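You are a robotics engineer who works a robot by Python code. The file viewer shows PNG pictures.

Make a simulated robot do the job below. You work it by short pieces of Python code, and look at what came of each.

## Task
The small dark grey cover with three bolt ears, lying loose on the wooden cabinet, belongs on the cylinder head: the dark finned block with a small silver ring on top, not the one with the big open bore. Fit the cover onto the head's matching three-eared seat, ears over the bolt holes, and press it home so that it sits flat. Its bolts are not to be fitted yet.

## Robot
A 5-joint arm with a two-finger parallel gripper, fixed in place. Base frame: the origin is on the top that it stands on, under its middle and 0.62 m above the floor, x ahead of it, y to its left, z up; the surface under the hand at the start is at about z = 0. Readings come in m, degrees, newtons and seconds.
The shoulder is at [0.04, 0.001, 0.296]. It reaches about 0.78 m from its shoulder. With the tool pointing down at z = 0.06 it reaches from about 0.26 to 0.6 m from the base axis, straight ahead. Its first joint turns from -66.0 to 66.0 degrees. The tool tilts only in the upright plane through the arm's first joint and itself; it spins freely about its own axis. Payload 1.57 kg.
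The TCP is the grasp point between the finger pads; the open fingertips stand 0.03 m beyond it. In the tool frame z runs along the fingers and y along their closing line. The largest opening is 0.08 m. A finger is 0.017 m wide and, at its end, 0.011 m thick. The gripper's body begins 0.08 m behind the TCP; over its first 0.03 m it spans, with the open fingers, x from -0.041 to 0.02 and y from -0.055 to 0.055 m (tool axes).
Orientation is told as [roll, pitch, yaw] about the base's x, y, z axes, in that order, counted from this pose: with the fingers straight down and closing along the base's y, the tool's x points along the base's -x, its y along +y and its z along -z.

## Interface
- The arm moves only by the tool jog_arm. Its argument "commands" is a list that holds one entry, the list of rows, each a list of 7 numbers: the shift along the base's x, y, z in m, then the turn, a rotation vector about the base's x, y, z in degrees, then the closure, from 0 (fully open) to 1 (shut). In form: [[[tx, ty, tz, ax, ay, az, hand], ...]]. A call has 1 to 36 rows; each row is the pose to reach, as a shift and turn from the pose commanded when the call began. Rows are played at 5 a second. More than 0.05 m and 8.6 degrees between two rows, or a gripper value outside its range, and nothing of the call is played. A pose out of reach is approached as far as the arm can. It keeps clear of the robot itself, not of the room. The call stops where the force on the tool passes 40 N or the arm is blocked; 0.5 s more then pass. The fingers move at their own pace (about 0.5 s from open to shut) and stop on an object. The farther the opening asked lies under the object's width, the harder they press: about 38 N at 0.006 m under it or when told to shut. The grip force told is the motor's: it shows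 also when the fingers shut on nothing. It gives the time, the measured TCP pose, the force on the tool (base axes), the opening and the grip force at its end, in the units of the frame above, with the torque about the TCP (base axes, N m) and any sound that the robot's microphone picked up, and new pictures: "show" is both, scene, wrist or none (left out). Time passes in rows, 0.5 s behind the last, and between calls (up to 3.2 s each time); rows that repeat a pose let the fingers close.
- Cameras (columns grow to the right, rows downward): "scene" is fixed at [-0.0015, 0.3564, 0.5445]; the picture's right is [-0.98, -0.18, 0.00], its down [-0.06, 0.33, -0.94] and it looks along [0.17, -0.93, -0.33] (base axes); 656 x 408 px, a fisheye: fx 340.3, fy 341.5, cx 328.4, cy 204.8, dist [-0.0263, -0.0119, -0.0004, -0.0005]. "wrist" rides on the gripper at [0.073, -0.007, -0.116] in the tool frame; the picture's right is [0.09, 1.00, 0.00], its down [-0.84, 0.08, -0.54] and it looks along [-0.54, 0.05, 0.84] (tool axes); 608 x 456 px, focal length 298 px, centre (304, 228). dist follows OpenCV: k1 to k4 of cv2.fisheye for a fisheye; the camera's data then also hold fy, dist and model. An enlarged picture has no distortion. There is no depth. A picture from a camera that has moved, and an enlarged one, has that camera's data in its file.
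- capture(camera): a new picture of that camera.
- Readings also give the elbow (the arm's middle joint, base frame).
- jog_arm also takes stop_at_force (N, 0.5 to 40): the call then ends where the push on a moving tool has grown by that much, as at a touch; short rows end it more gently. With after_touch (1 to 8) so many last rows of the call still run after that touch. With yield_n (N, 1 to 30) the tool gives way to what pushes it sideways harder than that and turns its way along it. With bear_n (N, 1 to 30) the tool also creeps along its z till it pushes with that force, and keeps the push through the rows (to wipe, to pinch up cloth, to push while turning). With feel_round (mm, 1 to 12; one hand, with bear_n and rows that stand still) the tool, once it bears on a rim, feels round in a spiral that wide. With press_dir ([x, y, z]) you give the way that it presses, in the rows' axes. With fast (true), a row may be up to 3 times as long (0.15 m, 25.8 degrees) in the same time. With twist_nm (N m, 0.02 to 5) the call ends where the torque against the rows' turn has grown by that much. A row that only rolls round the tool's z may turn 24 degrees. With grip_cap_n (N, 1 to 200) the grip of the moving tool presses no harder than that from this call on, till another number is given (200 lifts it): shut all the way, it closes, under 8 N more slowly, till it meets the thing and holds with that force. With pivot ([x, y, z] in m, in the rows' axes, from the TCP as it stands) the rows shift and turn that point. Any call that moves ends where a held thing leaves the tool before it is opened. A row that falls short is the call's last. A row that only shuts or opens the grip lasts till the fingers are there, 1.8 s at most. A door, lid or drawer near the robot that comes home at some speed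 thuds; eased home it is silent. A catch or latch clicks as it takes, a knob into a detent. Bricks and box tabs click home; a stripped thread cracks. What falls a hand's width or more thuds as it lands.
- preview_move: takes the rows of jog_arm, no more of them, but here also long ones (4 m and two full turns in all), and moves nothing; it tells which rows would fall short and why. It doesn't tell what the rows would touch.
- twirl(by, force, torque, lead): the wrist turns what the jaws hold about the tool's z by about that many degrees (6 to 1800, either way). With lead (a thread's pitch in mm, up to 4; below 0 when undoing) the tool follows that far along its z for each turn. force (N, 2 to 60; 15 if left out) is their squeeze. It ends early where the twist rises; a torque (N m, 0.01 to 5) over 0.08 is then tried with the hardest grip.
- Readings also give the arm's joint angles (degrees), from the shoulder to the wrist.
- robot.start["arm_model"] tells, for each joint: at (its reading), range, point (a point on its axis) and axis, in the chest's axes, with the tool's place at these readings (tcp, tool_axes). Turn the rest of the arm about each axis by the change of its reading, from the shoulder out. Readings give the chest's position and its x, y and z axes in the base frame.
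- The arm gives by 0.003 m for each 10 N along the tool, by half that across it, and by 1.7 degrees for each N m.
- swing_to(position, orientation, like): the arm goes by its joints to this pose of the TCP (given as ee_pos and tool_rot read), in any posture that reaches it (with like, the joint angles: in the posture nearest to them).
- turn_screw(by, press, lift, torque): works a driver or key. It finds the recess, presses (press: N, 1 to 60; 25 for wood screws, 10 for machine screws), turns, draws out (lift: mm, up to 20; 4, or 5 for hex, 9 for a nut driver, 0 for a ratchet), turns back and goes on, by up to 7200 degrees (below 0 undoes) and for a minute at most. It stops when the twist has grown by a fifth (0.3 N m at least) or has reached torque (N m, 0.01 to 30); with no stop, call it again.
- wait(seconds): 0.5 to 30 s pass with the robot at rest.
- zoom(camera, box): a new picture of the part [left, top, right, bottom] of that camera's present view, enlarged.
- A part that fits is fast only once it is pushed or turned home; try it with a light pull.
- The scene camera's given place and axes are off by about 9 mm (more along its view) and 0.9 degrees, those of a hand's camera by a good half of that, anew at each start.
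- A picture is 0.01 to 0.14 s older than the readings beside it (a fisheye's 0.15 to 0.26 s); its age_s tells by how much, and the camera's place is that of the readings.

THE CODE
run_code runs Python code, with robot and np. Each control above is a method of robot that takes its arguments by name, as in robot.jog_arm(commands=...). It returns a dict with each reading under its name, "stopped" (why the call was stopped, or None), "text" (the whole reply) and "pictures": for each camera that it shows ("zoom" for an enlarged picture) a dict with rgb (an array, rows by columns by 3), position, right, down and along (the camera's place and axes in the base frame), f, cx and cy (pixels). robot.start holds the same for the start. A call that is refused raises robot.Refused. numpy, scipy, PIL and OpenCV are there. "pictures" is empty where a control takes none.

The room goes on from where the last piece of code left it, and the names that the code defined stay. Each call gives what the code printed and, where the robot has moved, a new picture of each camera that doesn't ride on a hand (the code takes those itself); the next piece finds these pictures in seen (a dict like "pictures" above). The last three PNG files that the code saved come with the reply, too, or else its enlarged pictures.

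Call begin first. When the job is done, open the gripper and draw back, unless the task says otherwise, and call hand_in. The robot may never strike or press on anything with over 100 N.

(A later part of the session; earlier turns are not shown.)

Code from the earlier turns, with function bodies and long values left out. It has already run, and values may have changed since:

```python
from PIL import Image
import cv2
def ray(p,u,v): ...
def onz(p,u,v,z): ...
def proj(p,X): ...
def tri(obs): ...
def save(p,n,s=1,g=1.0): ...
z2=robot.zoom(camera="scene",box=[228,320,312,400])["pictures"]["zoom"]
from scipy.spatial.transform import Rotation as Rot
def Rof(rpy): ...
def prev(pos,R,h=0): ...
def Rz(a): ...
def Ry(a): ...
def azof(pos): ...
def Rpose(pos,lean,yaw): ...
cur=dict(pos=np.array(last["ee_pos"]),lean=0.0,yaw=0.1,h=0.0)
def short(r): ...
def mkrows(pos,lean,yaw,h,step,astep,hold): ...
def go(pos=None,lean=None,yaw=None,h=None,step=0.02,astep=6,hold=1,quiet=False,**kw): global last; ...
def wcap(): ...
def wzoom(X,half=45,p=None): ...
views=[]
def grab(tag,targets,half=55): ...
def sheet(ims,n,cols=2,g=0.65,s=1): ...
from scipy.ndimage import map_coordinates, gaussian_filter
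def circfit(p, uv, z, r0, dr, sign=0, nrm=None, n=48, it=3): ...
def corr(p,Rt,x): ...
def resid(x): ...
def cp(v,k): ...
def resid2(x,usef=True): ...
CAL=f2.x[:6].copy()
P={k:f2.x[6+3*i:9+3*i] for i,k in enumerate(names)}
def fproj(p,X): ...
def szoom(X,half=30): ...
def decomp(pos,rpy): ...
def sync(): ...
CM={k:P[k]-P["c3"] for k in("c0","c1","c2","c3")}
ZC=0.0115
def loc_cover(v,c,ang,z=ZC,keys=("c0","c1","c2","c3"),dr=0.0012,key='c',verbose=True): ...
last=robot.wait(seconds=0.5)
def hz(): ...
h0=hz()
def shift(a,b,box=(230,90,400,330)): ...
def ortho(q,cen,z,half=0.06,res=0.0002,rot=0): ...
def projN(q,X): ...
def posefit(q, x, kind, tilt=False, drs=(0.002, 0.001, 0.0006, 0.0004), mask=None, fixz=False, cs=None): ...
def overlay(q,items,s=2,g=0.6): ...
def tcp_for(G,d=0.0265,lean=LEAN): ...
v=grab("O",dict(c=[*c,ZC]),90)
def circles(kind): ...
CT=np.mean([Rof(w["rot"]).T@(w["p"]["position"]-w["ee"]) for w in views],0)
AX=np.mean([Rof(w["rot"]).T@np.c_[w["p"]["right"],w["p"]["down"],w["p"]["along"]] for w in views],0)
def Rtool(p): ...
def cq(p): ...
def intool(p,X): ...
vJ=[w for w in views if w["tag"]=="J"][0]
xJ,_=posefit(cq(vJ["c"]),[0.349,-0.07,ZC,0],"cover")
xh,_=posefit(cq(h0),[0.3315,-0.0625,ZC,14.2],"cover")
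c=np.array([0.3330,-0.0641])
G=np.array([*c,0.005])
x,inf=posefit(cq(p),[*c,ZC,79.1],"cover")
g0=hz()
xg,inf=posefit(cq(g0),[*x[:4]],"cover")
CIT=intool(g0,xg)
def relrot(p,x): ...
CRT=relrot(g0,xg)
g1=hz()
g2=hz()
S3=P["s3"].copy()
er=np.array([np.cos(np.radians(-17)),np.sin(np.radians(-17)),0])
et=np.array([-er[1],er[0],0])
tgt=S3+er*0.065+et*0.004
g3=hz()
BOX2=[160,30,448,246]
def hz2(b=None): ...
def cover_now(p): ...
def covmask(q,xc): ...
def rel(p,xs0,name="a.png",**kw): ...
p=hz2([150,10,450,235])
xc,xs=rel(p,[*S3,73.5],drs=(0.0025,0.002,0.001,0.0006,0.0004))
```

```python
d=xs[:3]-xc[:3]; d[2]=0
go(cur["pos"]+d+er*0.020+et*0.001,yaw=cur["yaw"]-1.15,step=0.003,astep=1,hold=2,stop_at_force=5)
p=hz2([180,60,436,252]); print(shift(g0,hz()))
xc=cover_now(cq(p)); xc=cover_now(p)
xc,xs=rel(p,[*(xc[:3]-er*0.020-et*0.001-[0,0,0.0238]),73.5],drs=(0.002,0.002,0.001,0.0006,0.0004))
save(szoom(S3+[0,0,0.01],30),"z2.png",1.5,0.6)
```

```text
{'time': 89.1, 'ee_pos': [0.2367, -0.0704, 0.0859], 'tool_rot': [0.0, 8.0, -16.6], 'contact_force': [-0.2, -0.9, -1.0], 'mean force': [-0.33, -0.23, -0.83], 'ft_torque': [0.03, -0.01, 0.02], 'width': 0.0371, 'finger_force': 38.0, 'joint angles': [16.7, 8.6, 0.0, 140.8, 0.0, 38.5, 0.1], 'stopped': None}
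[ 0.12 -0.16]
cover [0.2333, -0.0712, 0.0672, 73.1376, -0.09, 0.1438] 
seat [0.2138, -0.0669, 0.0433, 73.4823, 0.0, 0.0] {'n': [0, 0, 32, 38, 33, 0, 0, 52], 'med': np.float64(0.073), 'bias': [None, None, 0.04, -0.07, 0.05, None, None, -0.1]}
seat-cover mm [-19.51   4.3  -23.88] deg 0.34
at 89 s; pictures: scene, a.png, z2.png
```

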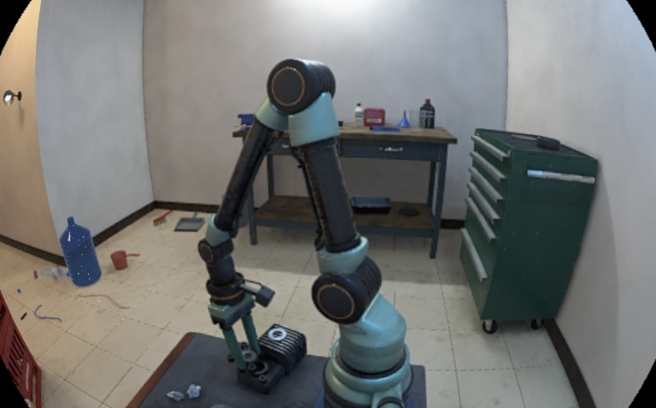

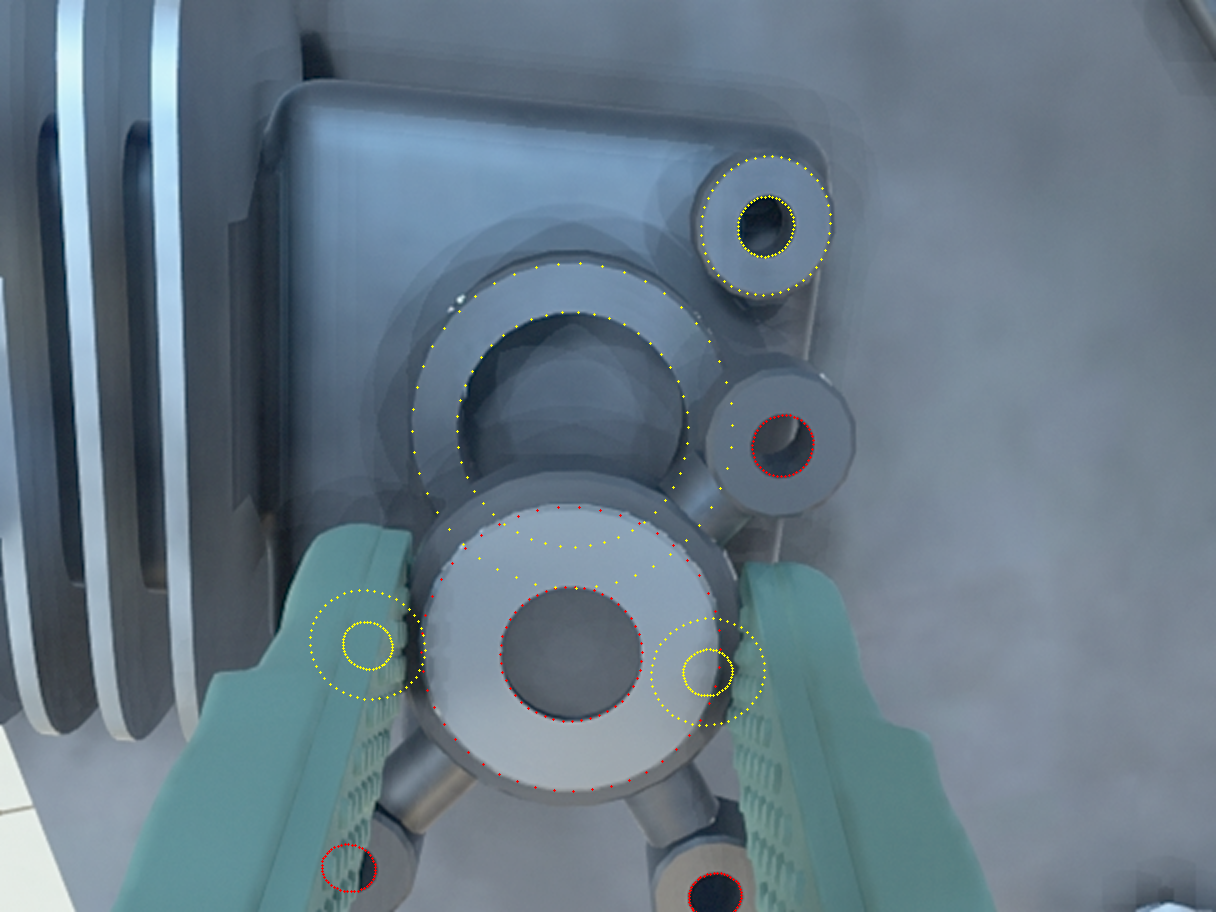

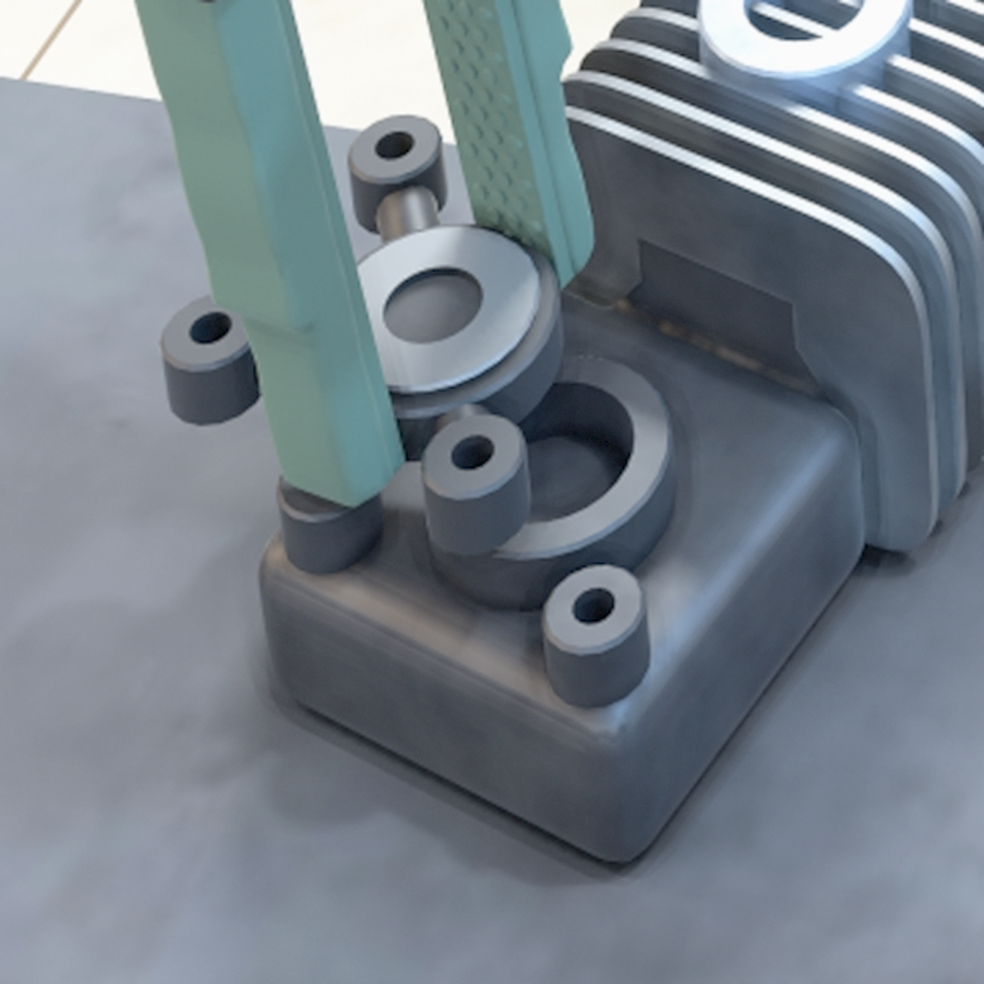

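```python
pref,xsref=p,xs.copy()
d=xs[:3]-xc[:3]; d[2]=0
go(cur["pos"]+d,yaw=cur["yaw"]+0.3,step=0.002,astep=1,hold=2,stop_at_force=5)
p=hz2([200,90,424,258]); print(shift(g0,hz()))
xc=cover_now(p)
xc,xs=rel(p,[*(xc[:3]-[0,0,0.0238]),73.5],drs=(0.0015,0.001,0.0006,0.0004),fixz=True)
save(szoom(S3+[0,0,0.01],30),"z2.png",1.5,0.6)
```

```text
{'time': 91.7, 'ee_pos': [0.2177, -0.0666, 0.0862], 'tool_rot': [0.1, 8.0, -16.1], 'contact_force': [0.3, 1.2, -1.0], 'mean force': [0.05, 0.27, -1.18], 'ft_torque': [0.01, 0.0, -0.01], 'width': 0.0371, 'finger_force': 37.7, 'joint angles': [17.0, 5.3, 0.0, 145.2, 0.0, 37.5, -0.8], 'stopped': None}
[ 0.03 -0.15]
cover [0.2156, -0.0656, 0.0672, 73.8048, -0.0111, 0.142] 
seat [0.214, -0.0665, 0.0434, 72.3819, 0.0, 0.0] {'n': [0, 0, 0, 0, 11, 2, 4, 23], 'med': np.float64(0.09), 'bias': [None, None, None, None, 0.03, 0.0, 0.13, -0.03]}
seat-cover mm [ -1.62  -0.97 -23.8 ] deg -1.42
at 92 s; pictures: scene, a.png, z2.png
```

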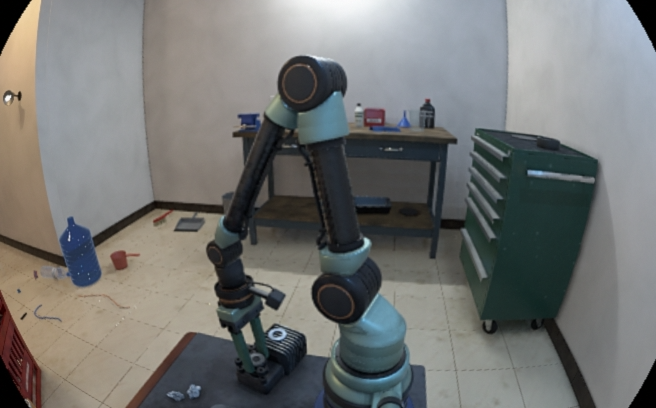

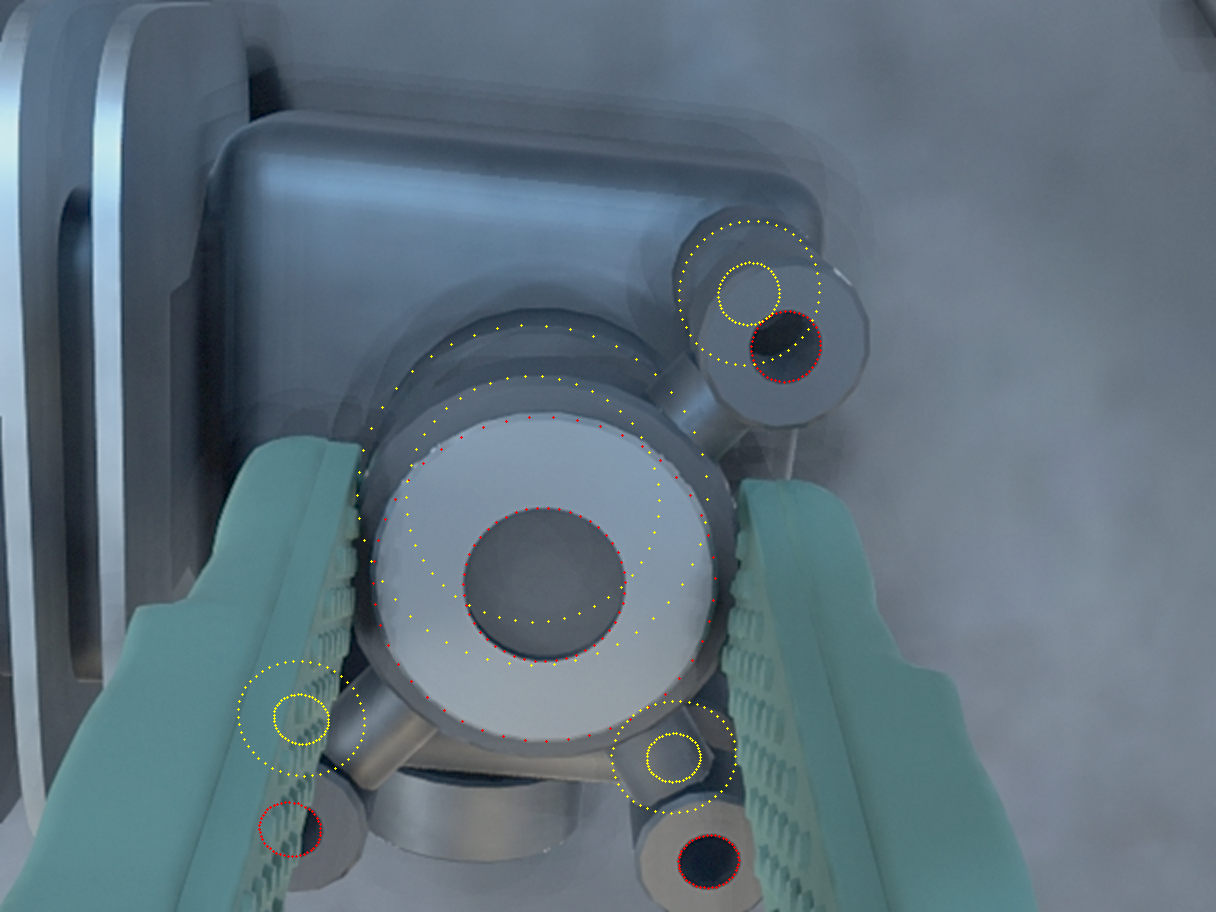

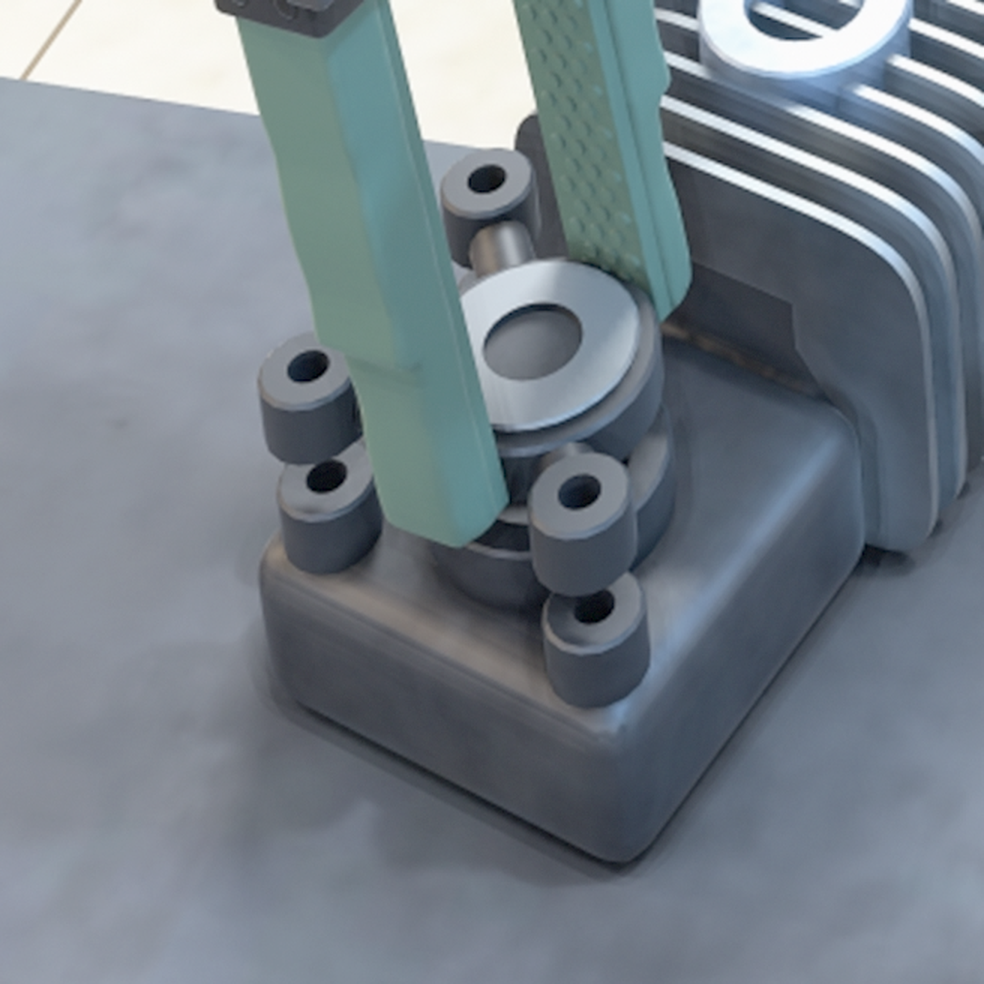

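```python
# seat in the fixed camera
xs_s0=onz(z2,407/1.5,533/1.5,0.0435)
xsS,inf=posefit(z2,[*xs_s0,73.5],"seat",fixz=True); print(np.round(xsS,4),inf)
xsS6,inf=posefit(z2,xsS,"seat",tilt=True,drs=(0.0006,0.0004)); print(np.round(xsS6,4),inf)
xsS4,inf=posefit(z2,xsS,"seat",drs=(0.0006,0.0004)); print(np.round(xsS4,4),inf)
def scene_rel(dz,name="b.png",off=(0,0)):
    s=szoom(S3+[0,0,0.01],30)
    out=[]
    for ref in(xsS,xsS4):
        x,inf=posefit(s,[ref[0]+off[0],ref[1]+off[1],ref[2]+dz,ref[3]],"cover",fixz=True,drs=(0.0025,0.0015,0.001,0.0006,0.0004))
        print("scene seat-cover mm",np.round((ref[:3]-x[:3])*1000,2),"deg",round(ref[3]-x[3],2),inf)
    Image.fromarray(overlay(s,[(x,"cover",(255,0,0)),(ref,"seat",(255,255,0))])).save(name)
    return s,x
s,xcs=scene_rel(0.0238)
# background tracking in the hand camera
def track(p,z=0.030,show=None):
    A=ortho(cq(pref),xsref,z,0.05,0.0002,-16.5); B=ortho(cq(p),xsref,z,0.05,0.0002,-16.5)
    m=np.zeros(A.shape[:2],np.uint8); m[340:420,250:405]=1; m[380:420,120:405]=1
    a=np.log(A.astype(np.float32).mean(2)+8); b=np.log(B.astype(np.float32).mean(2)+8)
    hp=lambda i:(gaussian_filter(i,1)-gaussian_filter(i,8)).astype(np.float32)
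    W=np.eye(2,3,dtype=np.float32)
    cc_,W=cv2.findTransformECC(hp(a),hp(b),W,cv2.MOTION_TRANSLATION,(3,100,1e-6),m,1)
    if show:
        A2=A.copy();A2[m==0]//=2; sheet([A2,B],show)
    du,dv=W[:,2]*0.0002
    return xsref[:3]+Rz(-16.5)@[-dv,-du,0],cc_
for zz_ in(0.028,0.032):
    X,cc_=track(p,zz_,"c.png"); print(zz_,np.round((X-cover_now(p)[:3])*1000,2),cc_)
```

```text
[ 2.16000e-01 -7.56000e-02  4.35000e-02  7.36977e+01  0.00000e+00
  0.00000e+00] {'n': [30, 30, 30, 63, 58, 17, 57, 61], 'med': np.float64(0.112), 'bias': [-0.05, -0.11, -0.06, -0.12, 0.11, 0.03, -0.09, 0.03]}
[ 2.15800e-01 -7.52000e-02  4.40000e-02  7.36844e+01 -1.57800e-01
  6.42000e-02] {'n': [31, 31, 32, 61, 58, 22, 54, 60], 'med': np.float64(0.116), 'bias': [-0.1, -0.09, -0.1, -0.14, 0.07, 0.06, -0.08, 0.02]}
[ 2.15700e-01 -7.51000e-02  4.42000e-02  7.37029e+01  0.00000e+00
  0.00000e+00] {'n': [30, 26, 32, 62, 58, 20, 55, 60], 'med': np.float64(0.118), 'bias': [-0.05, -0.09, -0.11, -0.14, 0.08, 0.1, -0.08, 0.02]}
scene seat-cover mm [ -0.42  -0.62 -23.8 ] deg -0.27 {'n': [32, 32, 32, 62, 25], 'med': np.float64(0.086), 'bias': [-0.14, -0.05, -0.02, -0.07, 0.12]}
scene seat-cover mm [ -0.41  -0.65 -23.8 ] deg -0.27 {'n': [31, 32, 32, 62, 25], 'med': np.float64(0.101), 'bias': [-0.1, -0.07, -0.02, -0.07, 0.11]}
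0.028 [ -1.72  -3.47 -23.87] 0.30451655993800725
0.032 [ -0.76   0.31 -23.87] 0.621023903656637
at 92 s; pictures: b.png, c.png
```

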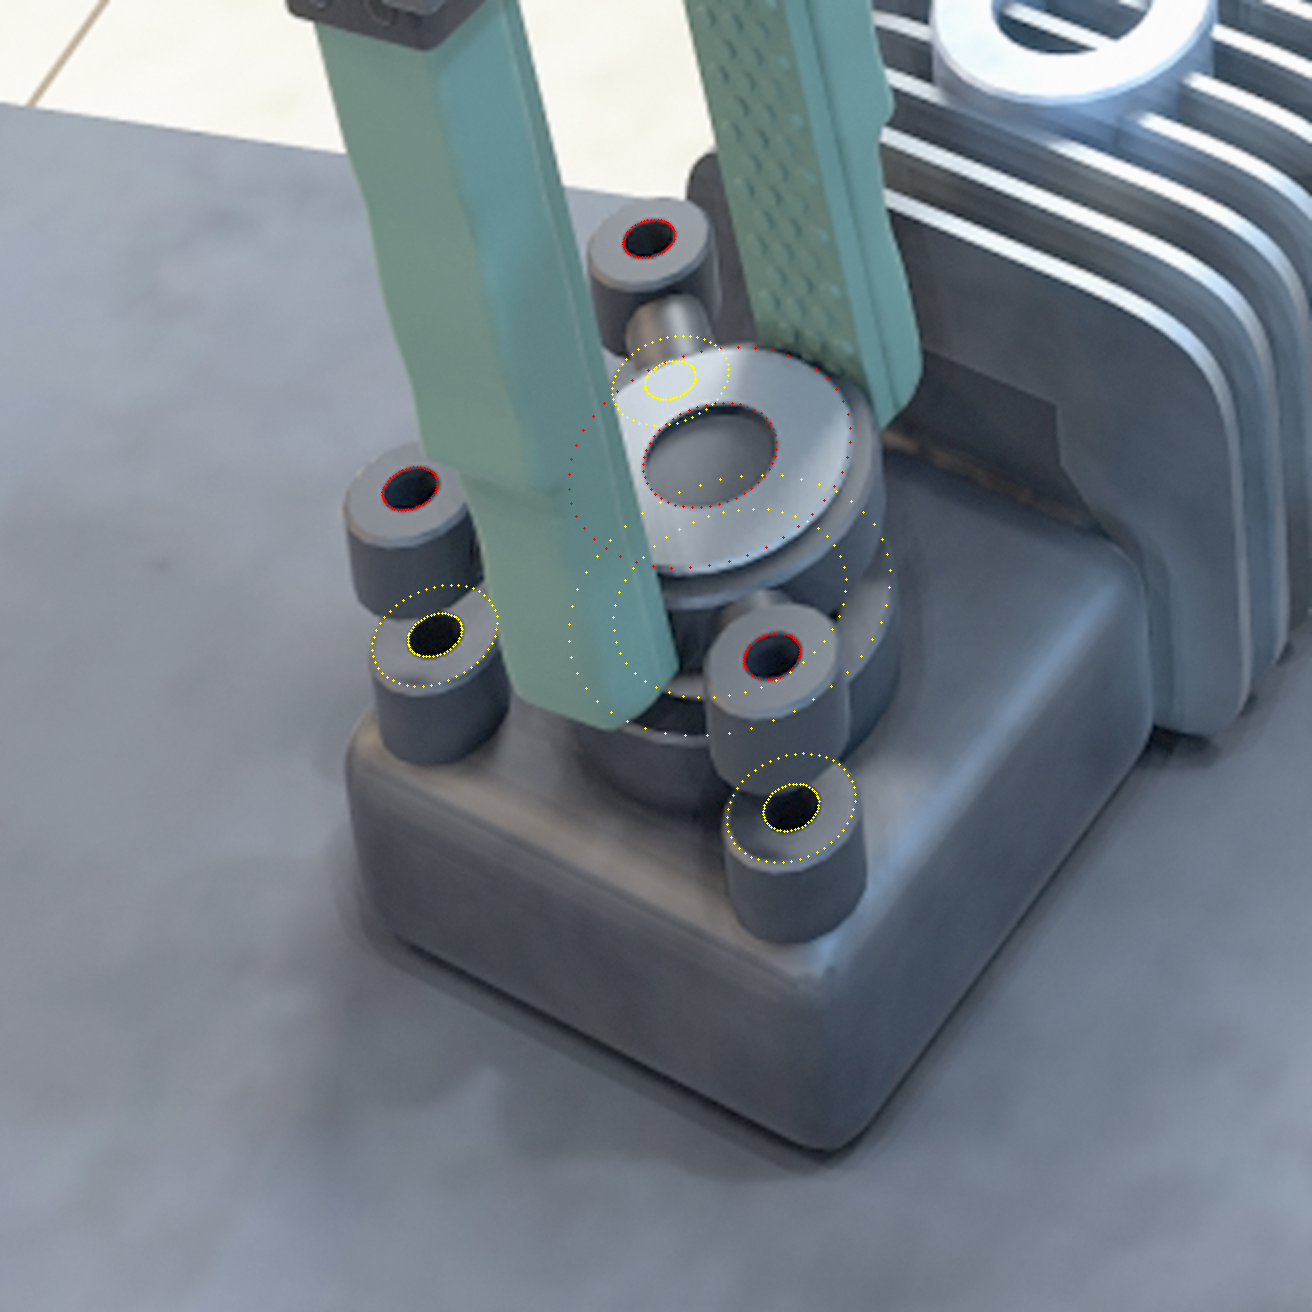

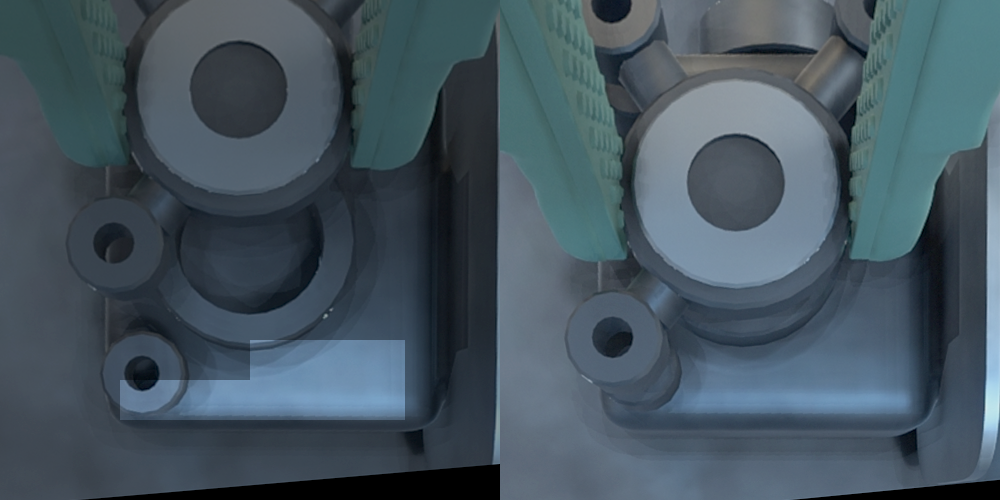

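```python
go(cur["pos"]+[-0.0006,-0.0005,-0.0093],yaw=cur["yaw"]-0.25,step=0.001,hold=2,stop_at_force=3)
p=hz2([220,110,400,245]); print(shift(g0,hz()))
save(p,"a.png",2,0.5)
s,xcs=scene_rel(0.0145)
save(robot.zoom(camera="scene",box=[234,350,278,394])["pictures"]["zoom"],"c.png",1.6,0.6)
```

```text
{'time': 94.3, 'ee_pos': [0.216, -0.0672, 0.0768], 'tool_rot': [0.0, 8.0, -16.7], 'contact_force': [-1.1, 0.0, -0.1], 'mean force': [0.1, 0.33, -1.29], 'ft_torque': [0.0, -0.01, -0.03], 'width': 0.0371, 'finger_force': 38.0, 'joint angles': [17.2, 7.3, 0.0, 145.5, 0.0, 35.1, -0.5], 'stopped': None}
[ 0.06 -0.12]
scene seat-cover mm [  0.93   0.26 -14.5 ] deg 0.19 {'n': [31, 32, 32, 63, 22], 'med': np.float64(0.105), 'bias': [-0.1, -0.1, -0.01, -0.08, 0.07]}
scene seat-cover mm [  0.93   0.23 -14.5 ] deg 0.22 {'n': [31, 32, 32, 63, 23], 'med': np.float64(0.102), 'bias': [-0.11, -0.12, -0.01, -0.09, 0.05]}
at 94 s; pictures: scene, a.png, b.png, c.png
```

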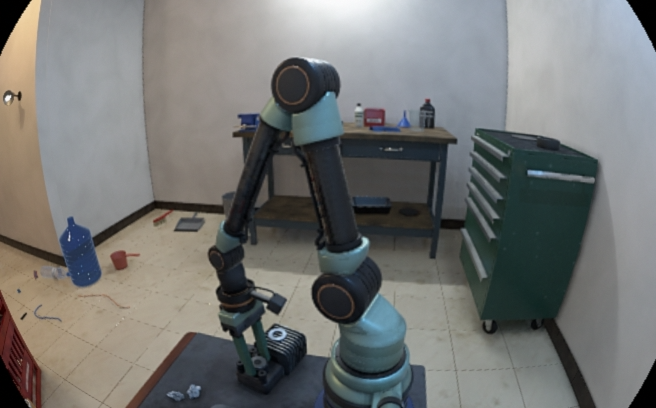

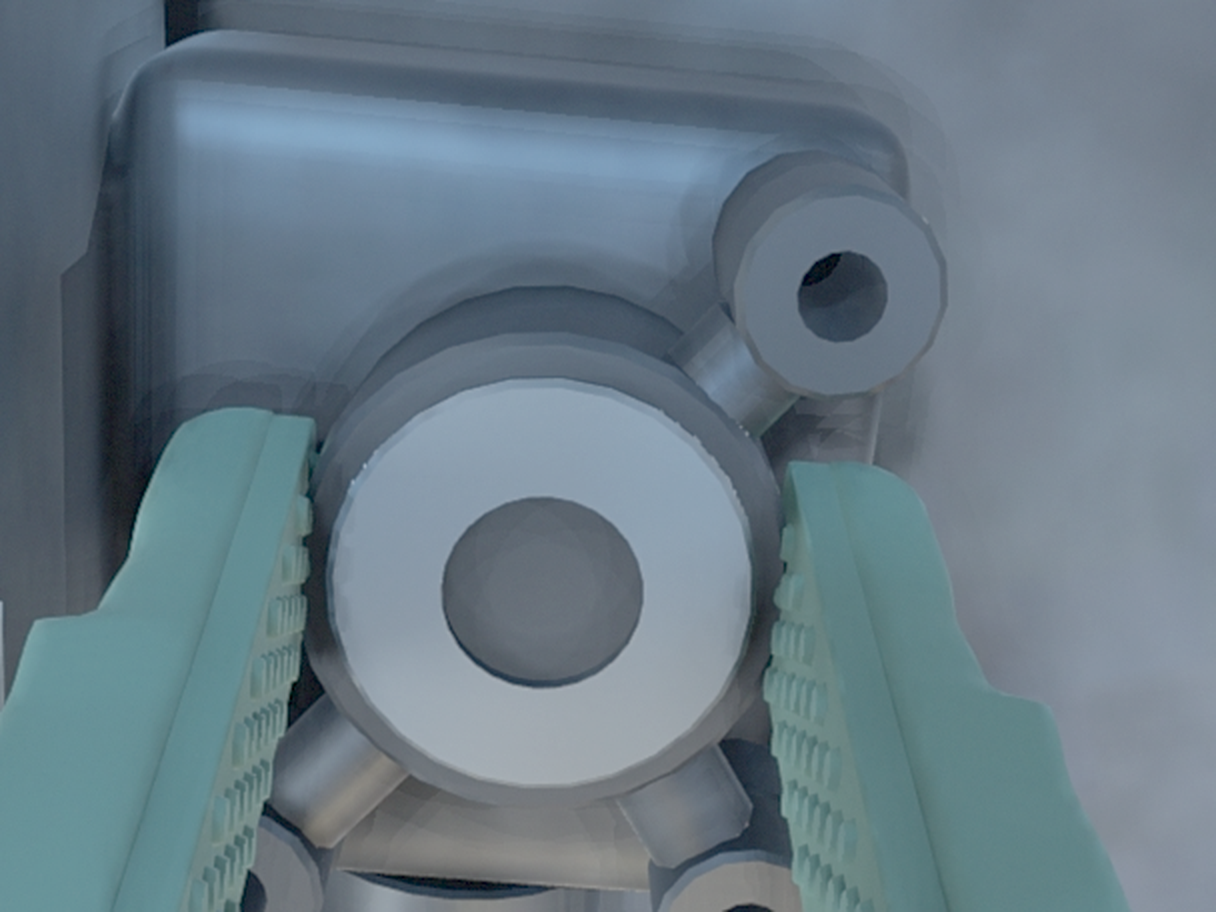

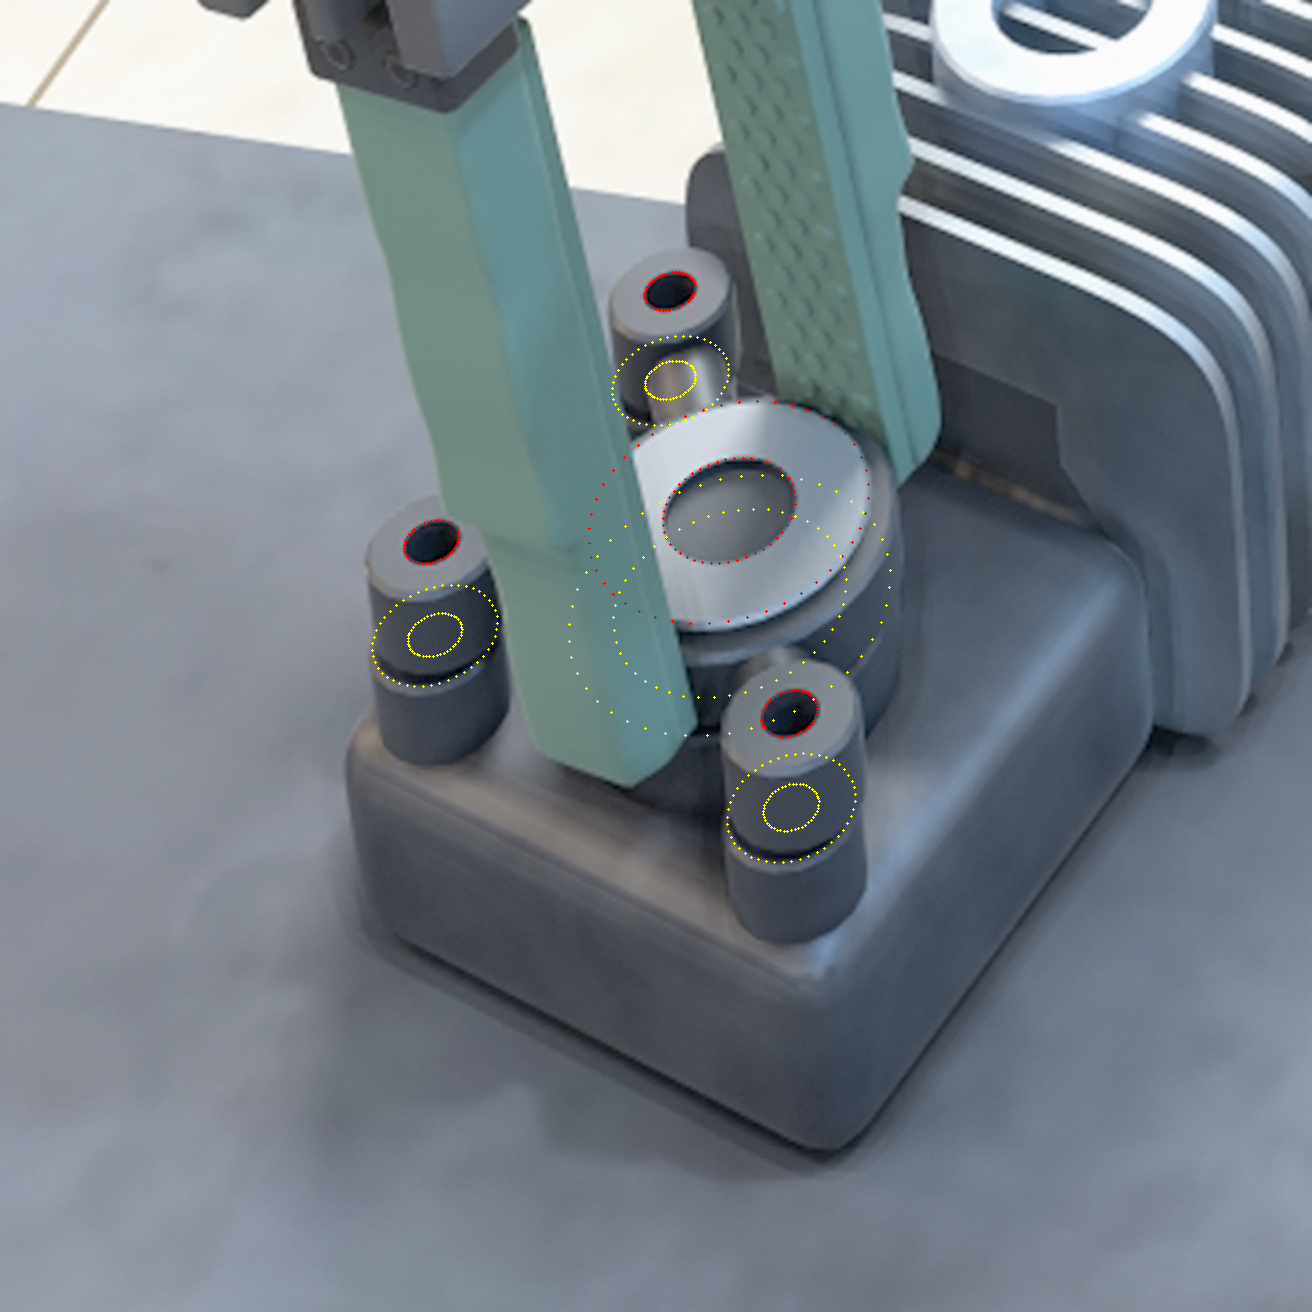

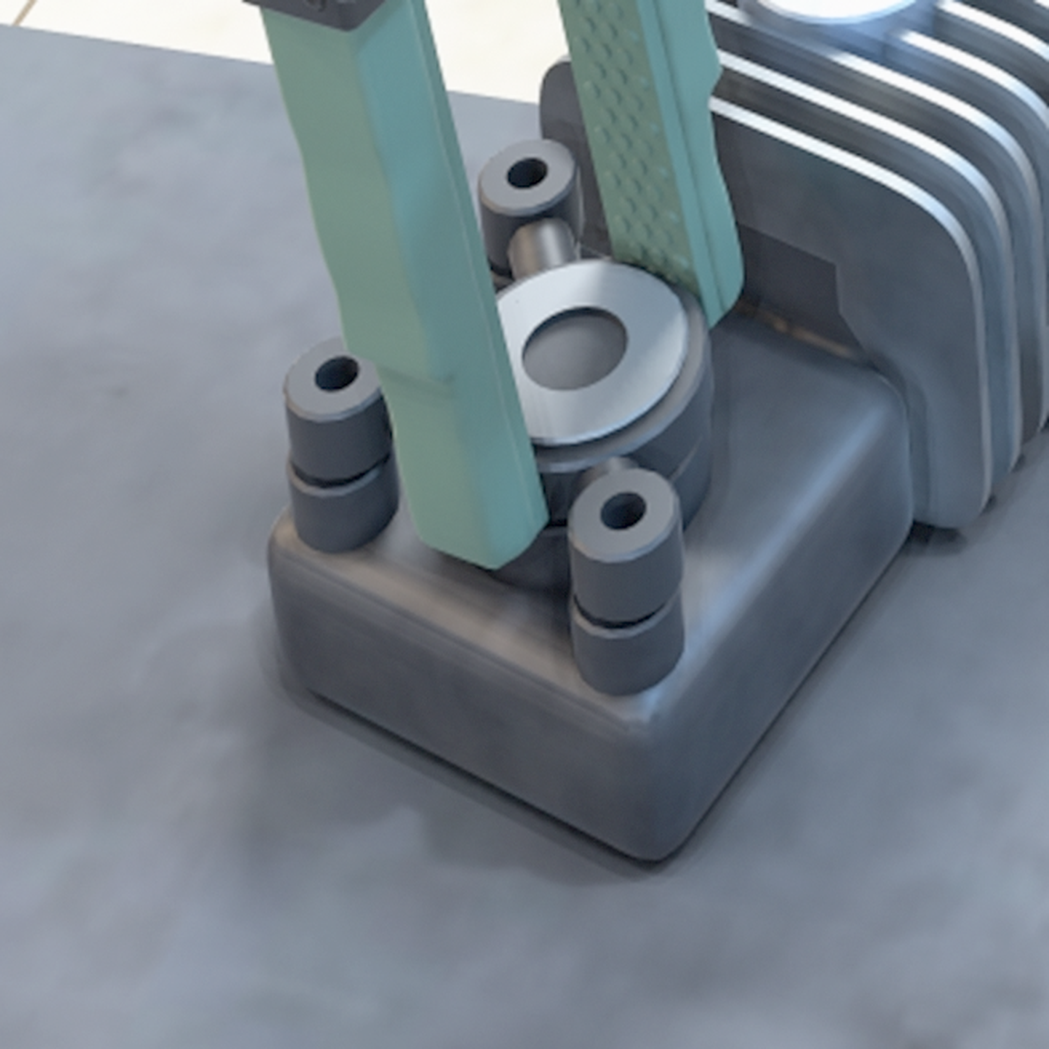

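```python
go(cur["pos"]+[0.0008,0.0001,-0.0005],yaw=cur["yaw"]+0.1,step=0.001,hold=2,quiet=True)
s,xcs=scene_rel(0.0140)
p0_=cur["pos"].copy()
r=go(cur["pos"]+[0,0,-0.007],step=0.0005,hold=0,stop_at_force=3)
if r["stopped"]: cur["pos"]=np.array([p0_[0],p0_[1],r["ee_pos"][2]])
r=robot.wait(seconds=1); short(r)
p=hz2([220,110,400,245]); print(shift(g0,hz()))
save(p,"a.png",2,0.5)
s,xcs=scene_rel(0.0117)
save(robot.zoom(camera="scene",box=[234,350,278,394])["pictures"]["zoom"],"c.png",1.6,0.6)
```

```text
scene seat-cover mm [  0.32  -0.61 -14.  ] deg 0.17 {'n': [31, 32, 32, 63, 23], 'med': np.float64(0.109), 'bias': [-0.17, -0.06, -0.03, -0.07, 0.11]}
scene seat-cover mm [  0.34  -0.64 -14.  ] deg 0.16 {'n': [29, 32, 32, 63, 25], 'med': np.float64(0.112), 'bias': [-0.15, -0.08, -0.02, -0.09, 0.09]}
STOP time: 96.3
ee_pos: [0.2158, -0.0673, 0.0753]
tool_rot: [-0.1, 8.0, -16.7]
contact_force: [1.1, -0.9, 1.0]
ft_torque: [-0.08, 0.02, 0.03]
width: 0.0371
finger_force: 38.2
joint angles: [17.1, 7.9, 0.0, 145.3, 0.0, 34.7, -0.3]
elbow: [0.0927, -0.0287, 0.5472]
joints allow a turn about the tool's z of: [170.0, -170.0]
chest position: [-0.0007, 0.0002, 0.2963]
chest axes: [[1.0, 0.0, 0.0], [0.0, 1.0, 0.0], [0.0, 0.0, 1.0]]
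stopped in row 4: the force on the tool changed by as much as was asked; the commanded pose now lies on the row's line, as far along as the tool got
{'time': 97.3, 'ee_pos': [0.2158, -0.0672, 0.0753], 'tool_rot': [-0.1, 8.0, -16.7], 'contact_force': [-0.9, 0.5, -1.3], 'mean force': [-0.11, -0.1, 0.2], 'ft_torque': [0.01, 0.04, 0.02], 'width': 0.0368, 'finger_force': 38.1, 'joint angles': [17.0, 7.9, 0.0, 145.3, 0.0, 34.7, -0.3], 'stopped': None}
[ 0.08 -0.11]
scene seat-cover mm [ -0.67   0.93 -11.7 ] deg 0.27 {'n': [27, 31, 32, 63, 23], 'med': np.float64(0.09), 'bias': [-0.03, -0.07, -0.01, -0.07, 0.09]}
scene seat-cover mm [ -0.66   0.91 -11.7 ] deg 0.26 {'n': [29, 32, 32, 63, 23], 'med': np.float64(0.09), 'bias': [-0.06, -0.08, -0.03, -0.07, 0.09]}
at 97 s; pictures: scene, a.png, b.png, c.png
```

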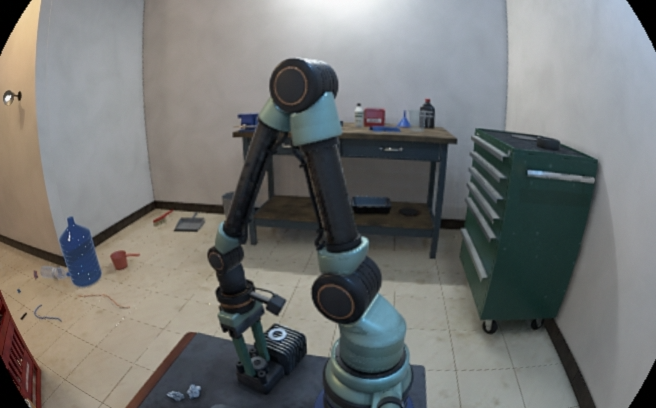

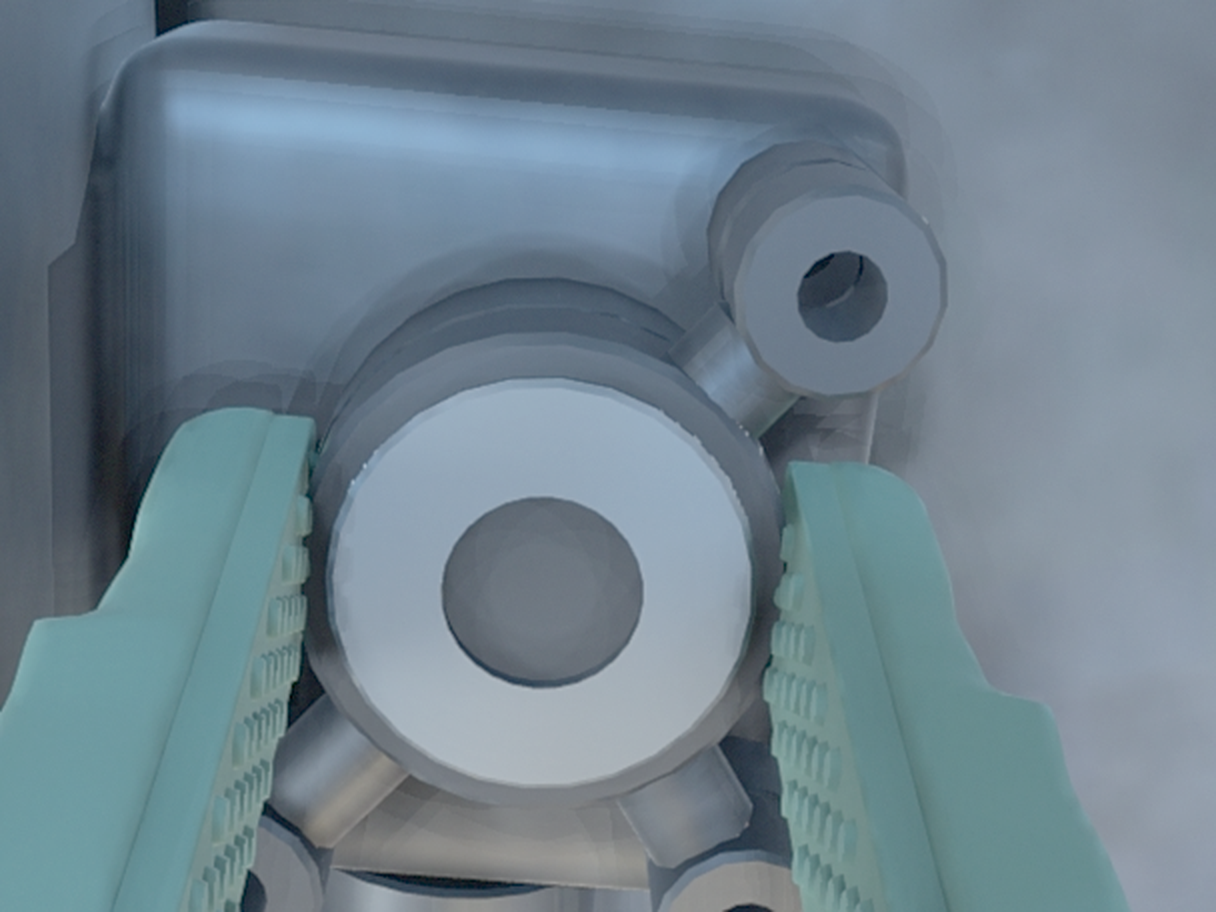

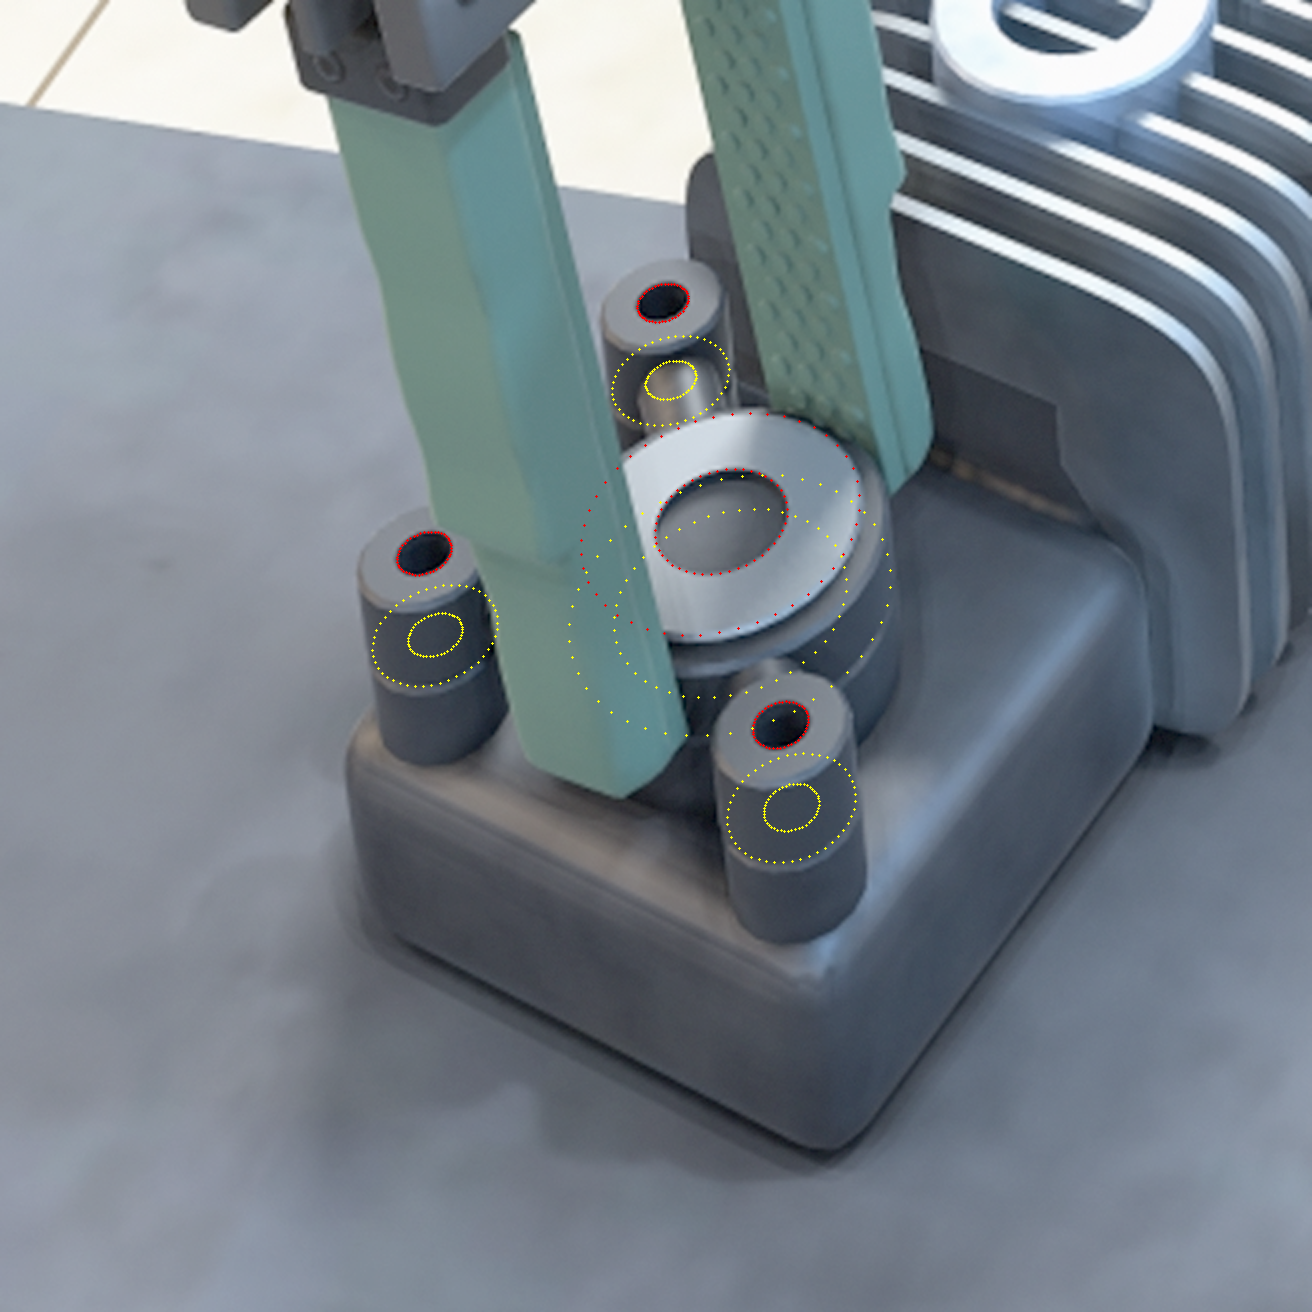

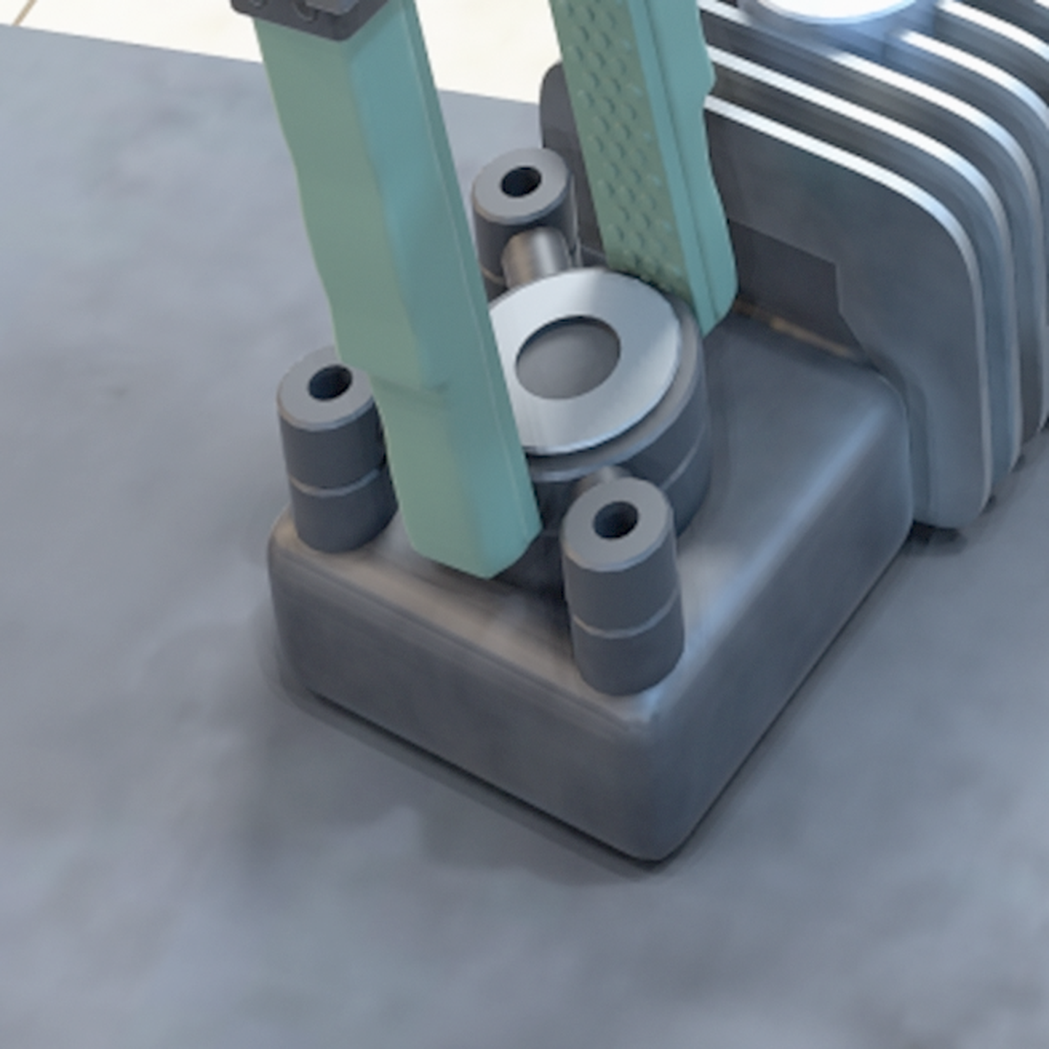

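```python
ztouch=cur["pos"][2]; p0_=cur["pos"].copy()
for i in range(4):
    r=go(cur["pos"]+[0,0,-0.0016],step=0.0004,hold=4)
    if "sound" in r["text"] or "click" in r["text"] or r["stopped"]: print(r["text"])
    if r["stopped"] or r["mean force"][2]>22: break
print(r["text"])
p=hz2([220,110,400,245]); print(shift(g0,hz()))
save(p,"a.png",2,0.5)
s,xcs=scene_rel(0.0120)
save(robot.zoom(camera="scene",box=[234,350,278,394])["pictures"]["zoom"],"c.png",1.6,0.6)
```

```text
{'time': 99.2, 'ee_pos': [0.2168, -0.0678, 0.0754], 'tool_rot': [0.0, 8.0, -16.7], 'contact_force': [0.2, -0.7, 4.4], 'mean force': [-0.27, 0.19, 3.69], 'ft_torque': [0.09, -0.03, -0.02], 'width': 0.0368, 'finger_force': 38.2, 'joint angles': [17.3, 7.9, 0.0, 145.3, 0.0, 34.7, -0.6], 'stopped': None}
{'time': 101.1, 'ee_pos': [0.2186, -0.0662, 0.0758], 'tool_rot': [0.0, 7.9, -16.7], 'contact_force': [1.1, 7.0, 14.6], 'mean force': [-0.07, -0.73, 10.17], 'ft_torque': [0.22, -0.11, -0.21], 'width': 0.037, 'finger_force': 38.0, 'joint angles': [16.8, 7.9, 0.0, 145.2, 0.0, 34.8, 0.0], 'stopped': None}
STOP time: 103.0
ee_pos: [0.2155, -0.0702, 0.0763]
tool_rot: [0.3, 7.9, -16.3]
contact_force: [0.5, 0.9, 0.4]
mean force: [1.24, 7.27, 17.58]
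ft_torque: [0.04, -0.02, 0.0]
width: 0.037
finger_force: 38.1
joint angles: [17.8, 8.0, 0.0, 145.2, 0.0, 34.7, -1.4]
elbow: [0.0944, -0.0283, 0.548]
joints allow a turn about the tool's z of: [170.0, -170.0]
chest position: [-0.0007, 0.0002, 0.2963]
chest axes: [[1.0, 0.0, 0.0], [0.0, 1.0, 0.0], [0.0, 0.0, 1.0]]
heard: pop
stops so far: 1, the hardest at 50 N
stopped in row 7: the force on the tool passed its limit at 50 N (the readings are from after the stop); the commanded pose is now the measured one
time: 103.0
ee_pos: [0.2155, -0.0702, 0.0763]
tool_rot: [0.3, 7.9, -16.3]
contact_force: [0.5, 0.9, 0.4]
mean force: [1.24, 7.27, 17.58]
ft_torque: [0.04, -0.02, 0.0]
width: 0.037
finger_force: 38.1
joint angles: [17.8, 8.0, 0.0, 145.2, 0.0, 34.7, -1.4]
elbow: [0.0944, -0.0283, 0.548]
joints allow a turn about the tool's z of: [170.0, -170.0]
chest position: [-0.0007, 0.0002, 0.2963]
chest axes: [[1.0, 0.0, 0.0], [0.0, 1.0, 0.0], [0.0, 0.0, 1.0]]
heard: pop
stops so far: 1, the hardest at 50 N
stopped in row 7: the force on the tool passed its limit at 50 N (the readings are from after the stop); the commanded pose is now the measured one
time: 103.0
ee_pos: [0.2155, -0.0702, 0.0763]
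tool_rot: [0.3, 7.9, -16.3]
contact_force: [0.5, 0.9, 0.4]
mean force: [1.24, 7.27, 17.58]
ft_torque: [0.04, -0.02, 0.0]
width: 0.037
finger_force: 38.1
joint angles: [17.8, 8.0, 0.0, 145.2, 0.0, 34.7, -1.4]
elbow: [0.0944, -0.0283, 0.548]
joints allow a turn about the tool's z of: [170.0, -170.0]
chest position: [-0.0007, 0.0002, 0.2963]
chest axes: [[1.0, 0.0, 0.0], [0.0, 1.0, 0.0], [0.0, 0.0, 1.0]]
heard: pop
stops so far: 1, the hardest at 50 N
stopped in row 7: the force on the tool passed its limit at 50 N (the readings are from after the stop); the commanded pose is now the measured one
[0.05 0.13]
scene seat-cover mm [ -0.27   0.34 -12.  ] deg 0.13 {'n': [2, 5, 2, 5, 5], 'med': np.float64(0.141), 'bias': [0.14, -0.04, 0.01, 0.09, 0.22]}
scene seat-cover mm [  0.13   0.1  -12.  ] deg 0.51 {'n': [2, 4, 4, 4, 6], 'med': np.float64(0.177), 'bias': [0.22, -0.08, 0.03, 0.05, 0.18]}
at 103 s; hardest force stop 50 N; pictures: scene, a.png, b.png, c.png
```

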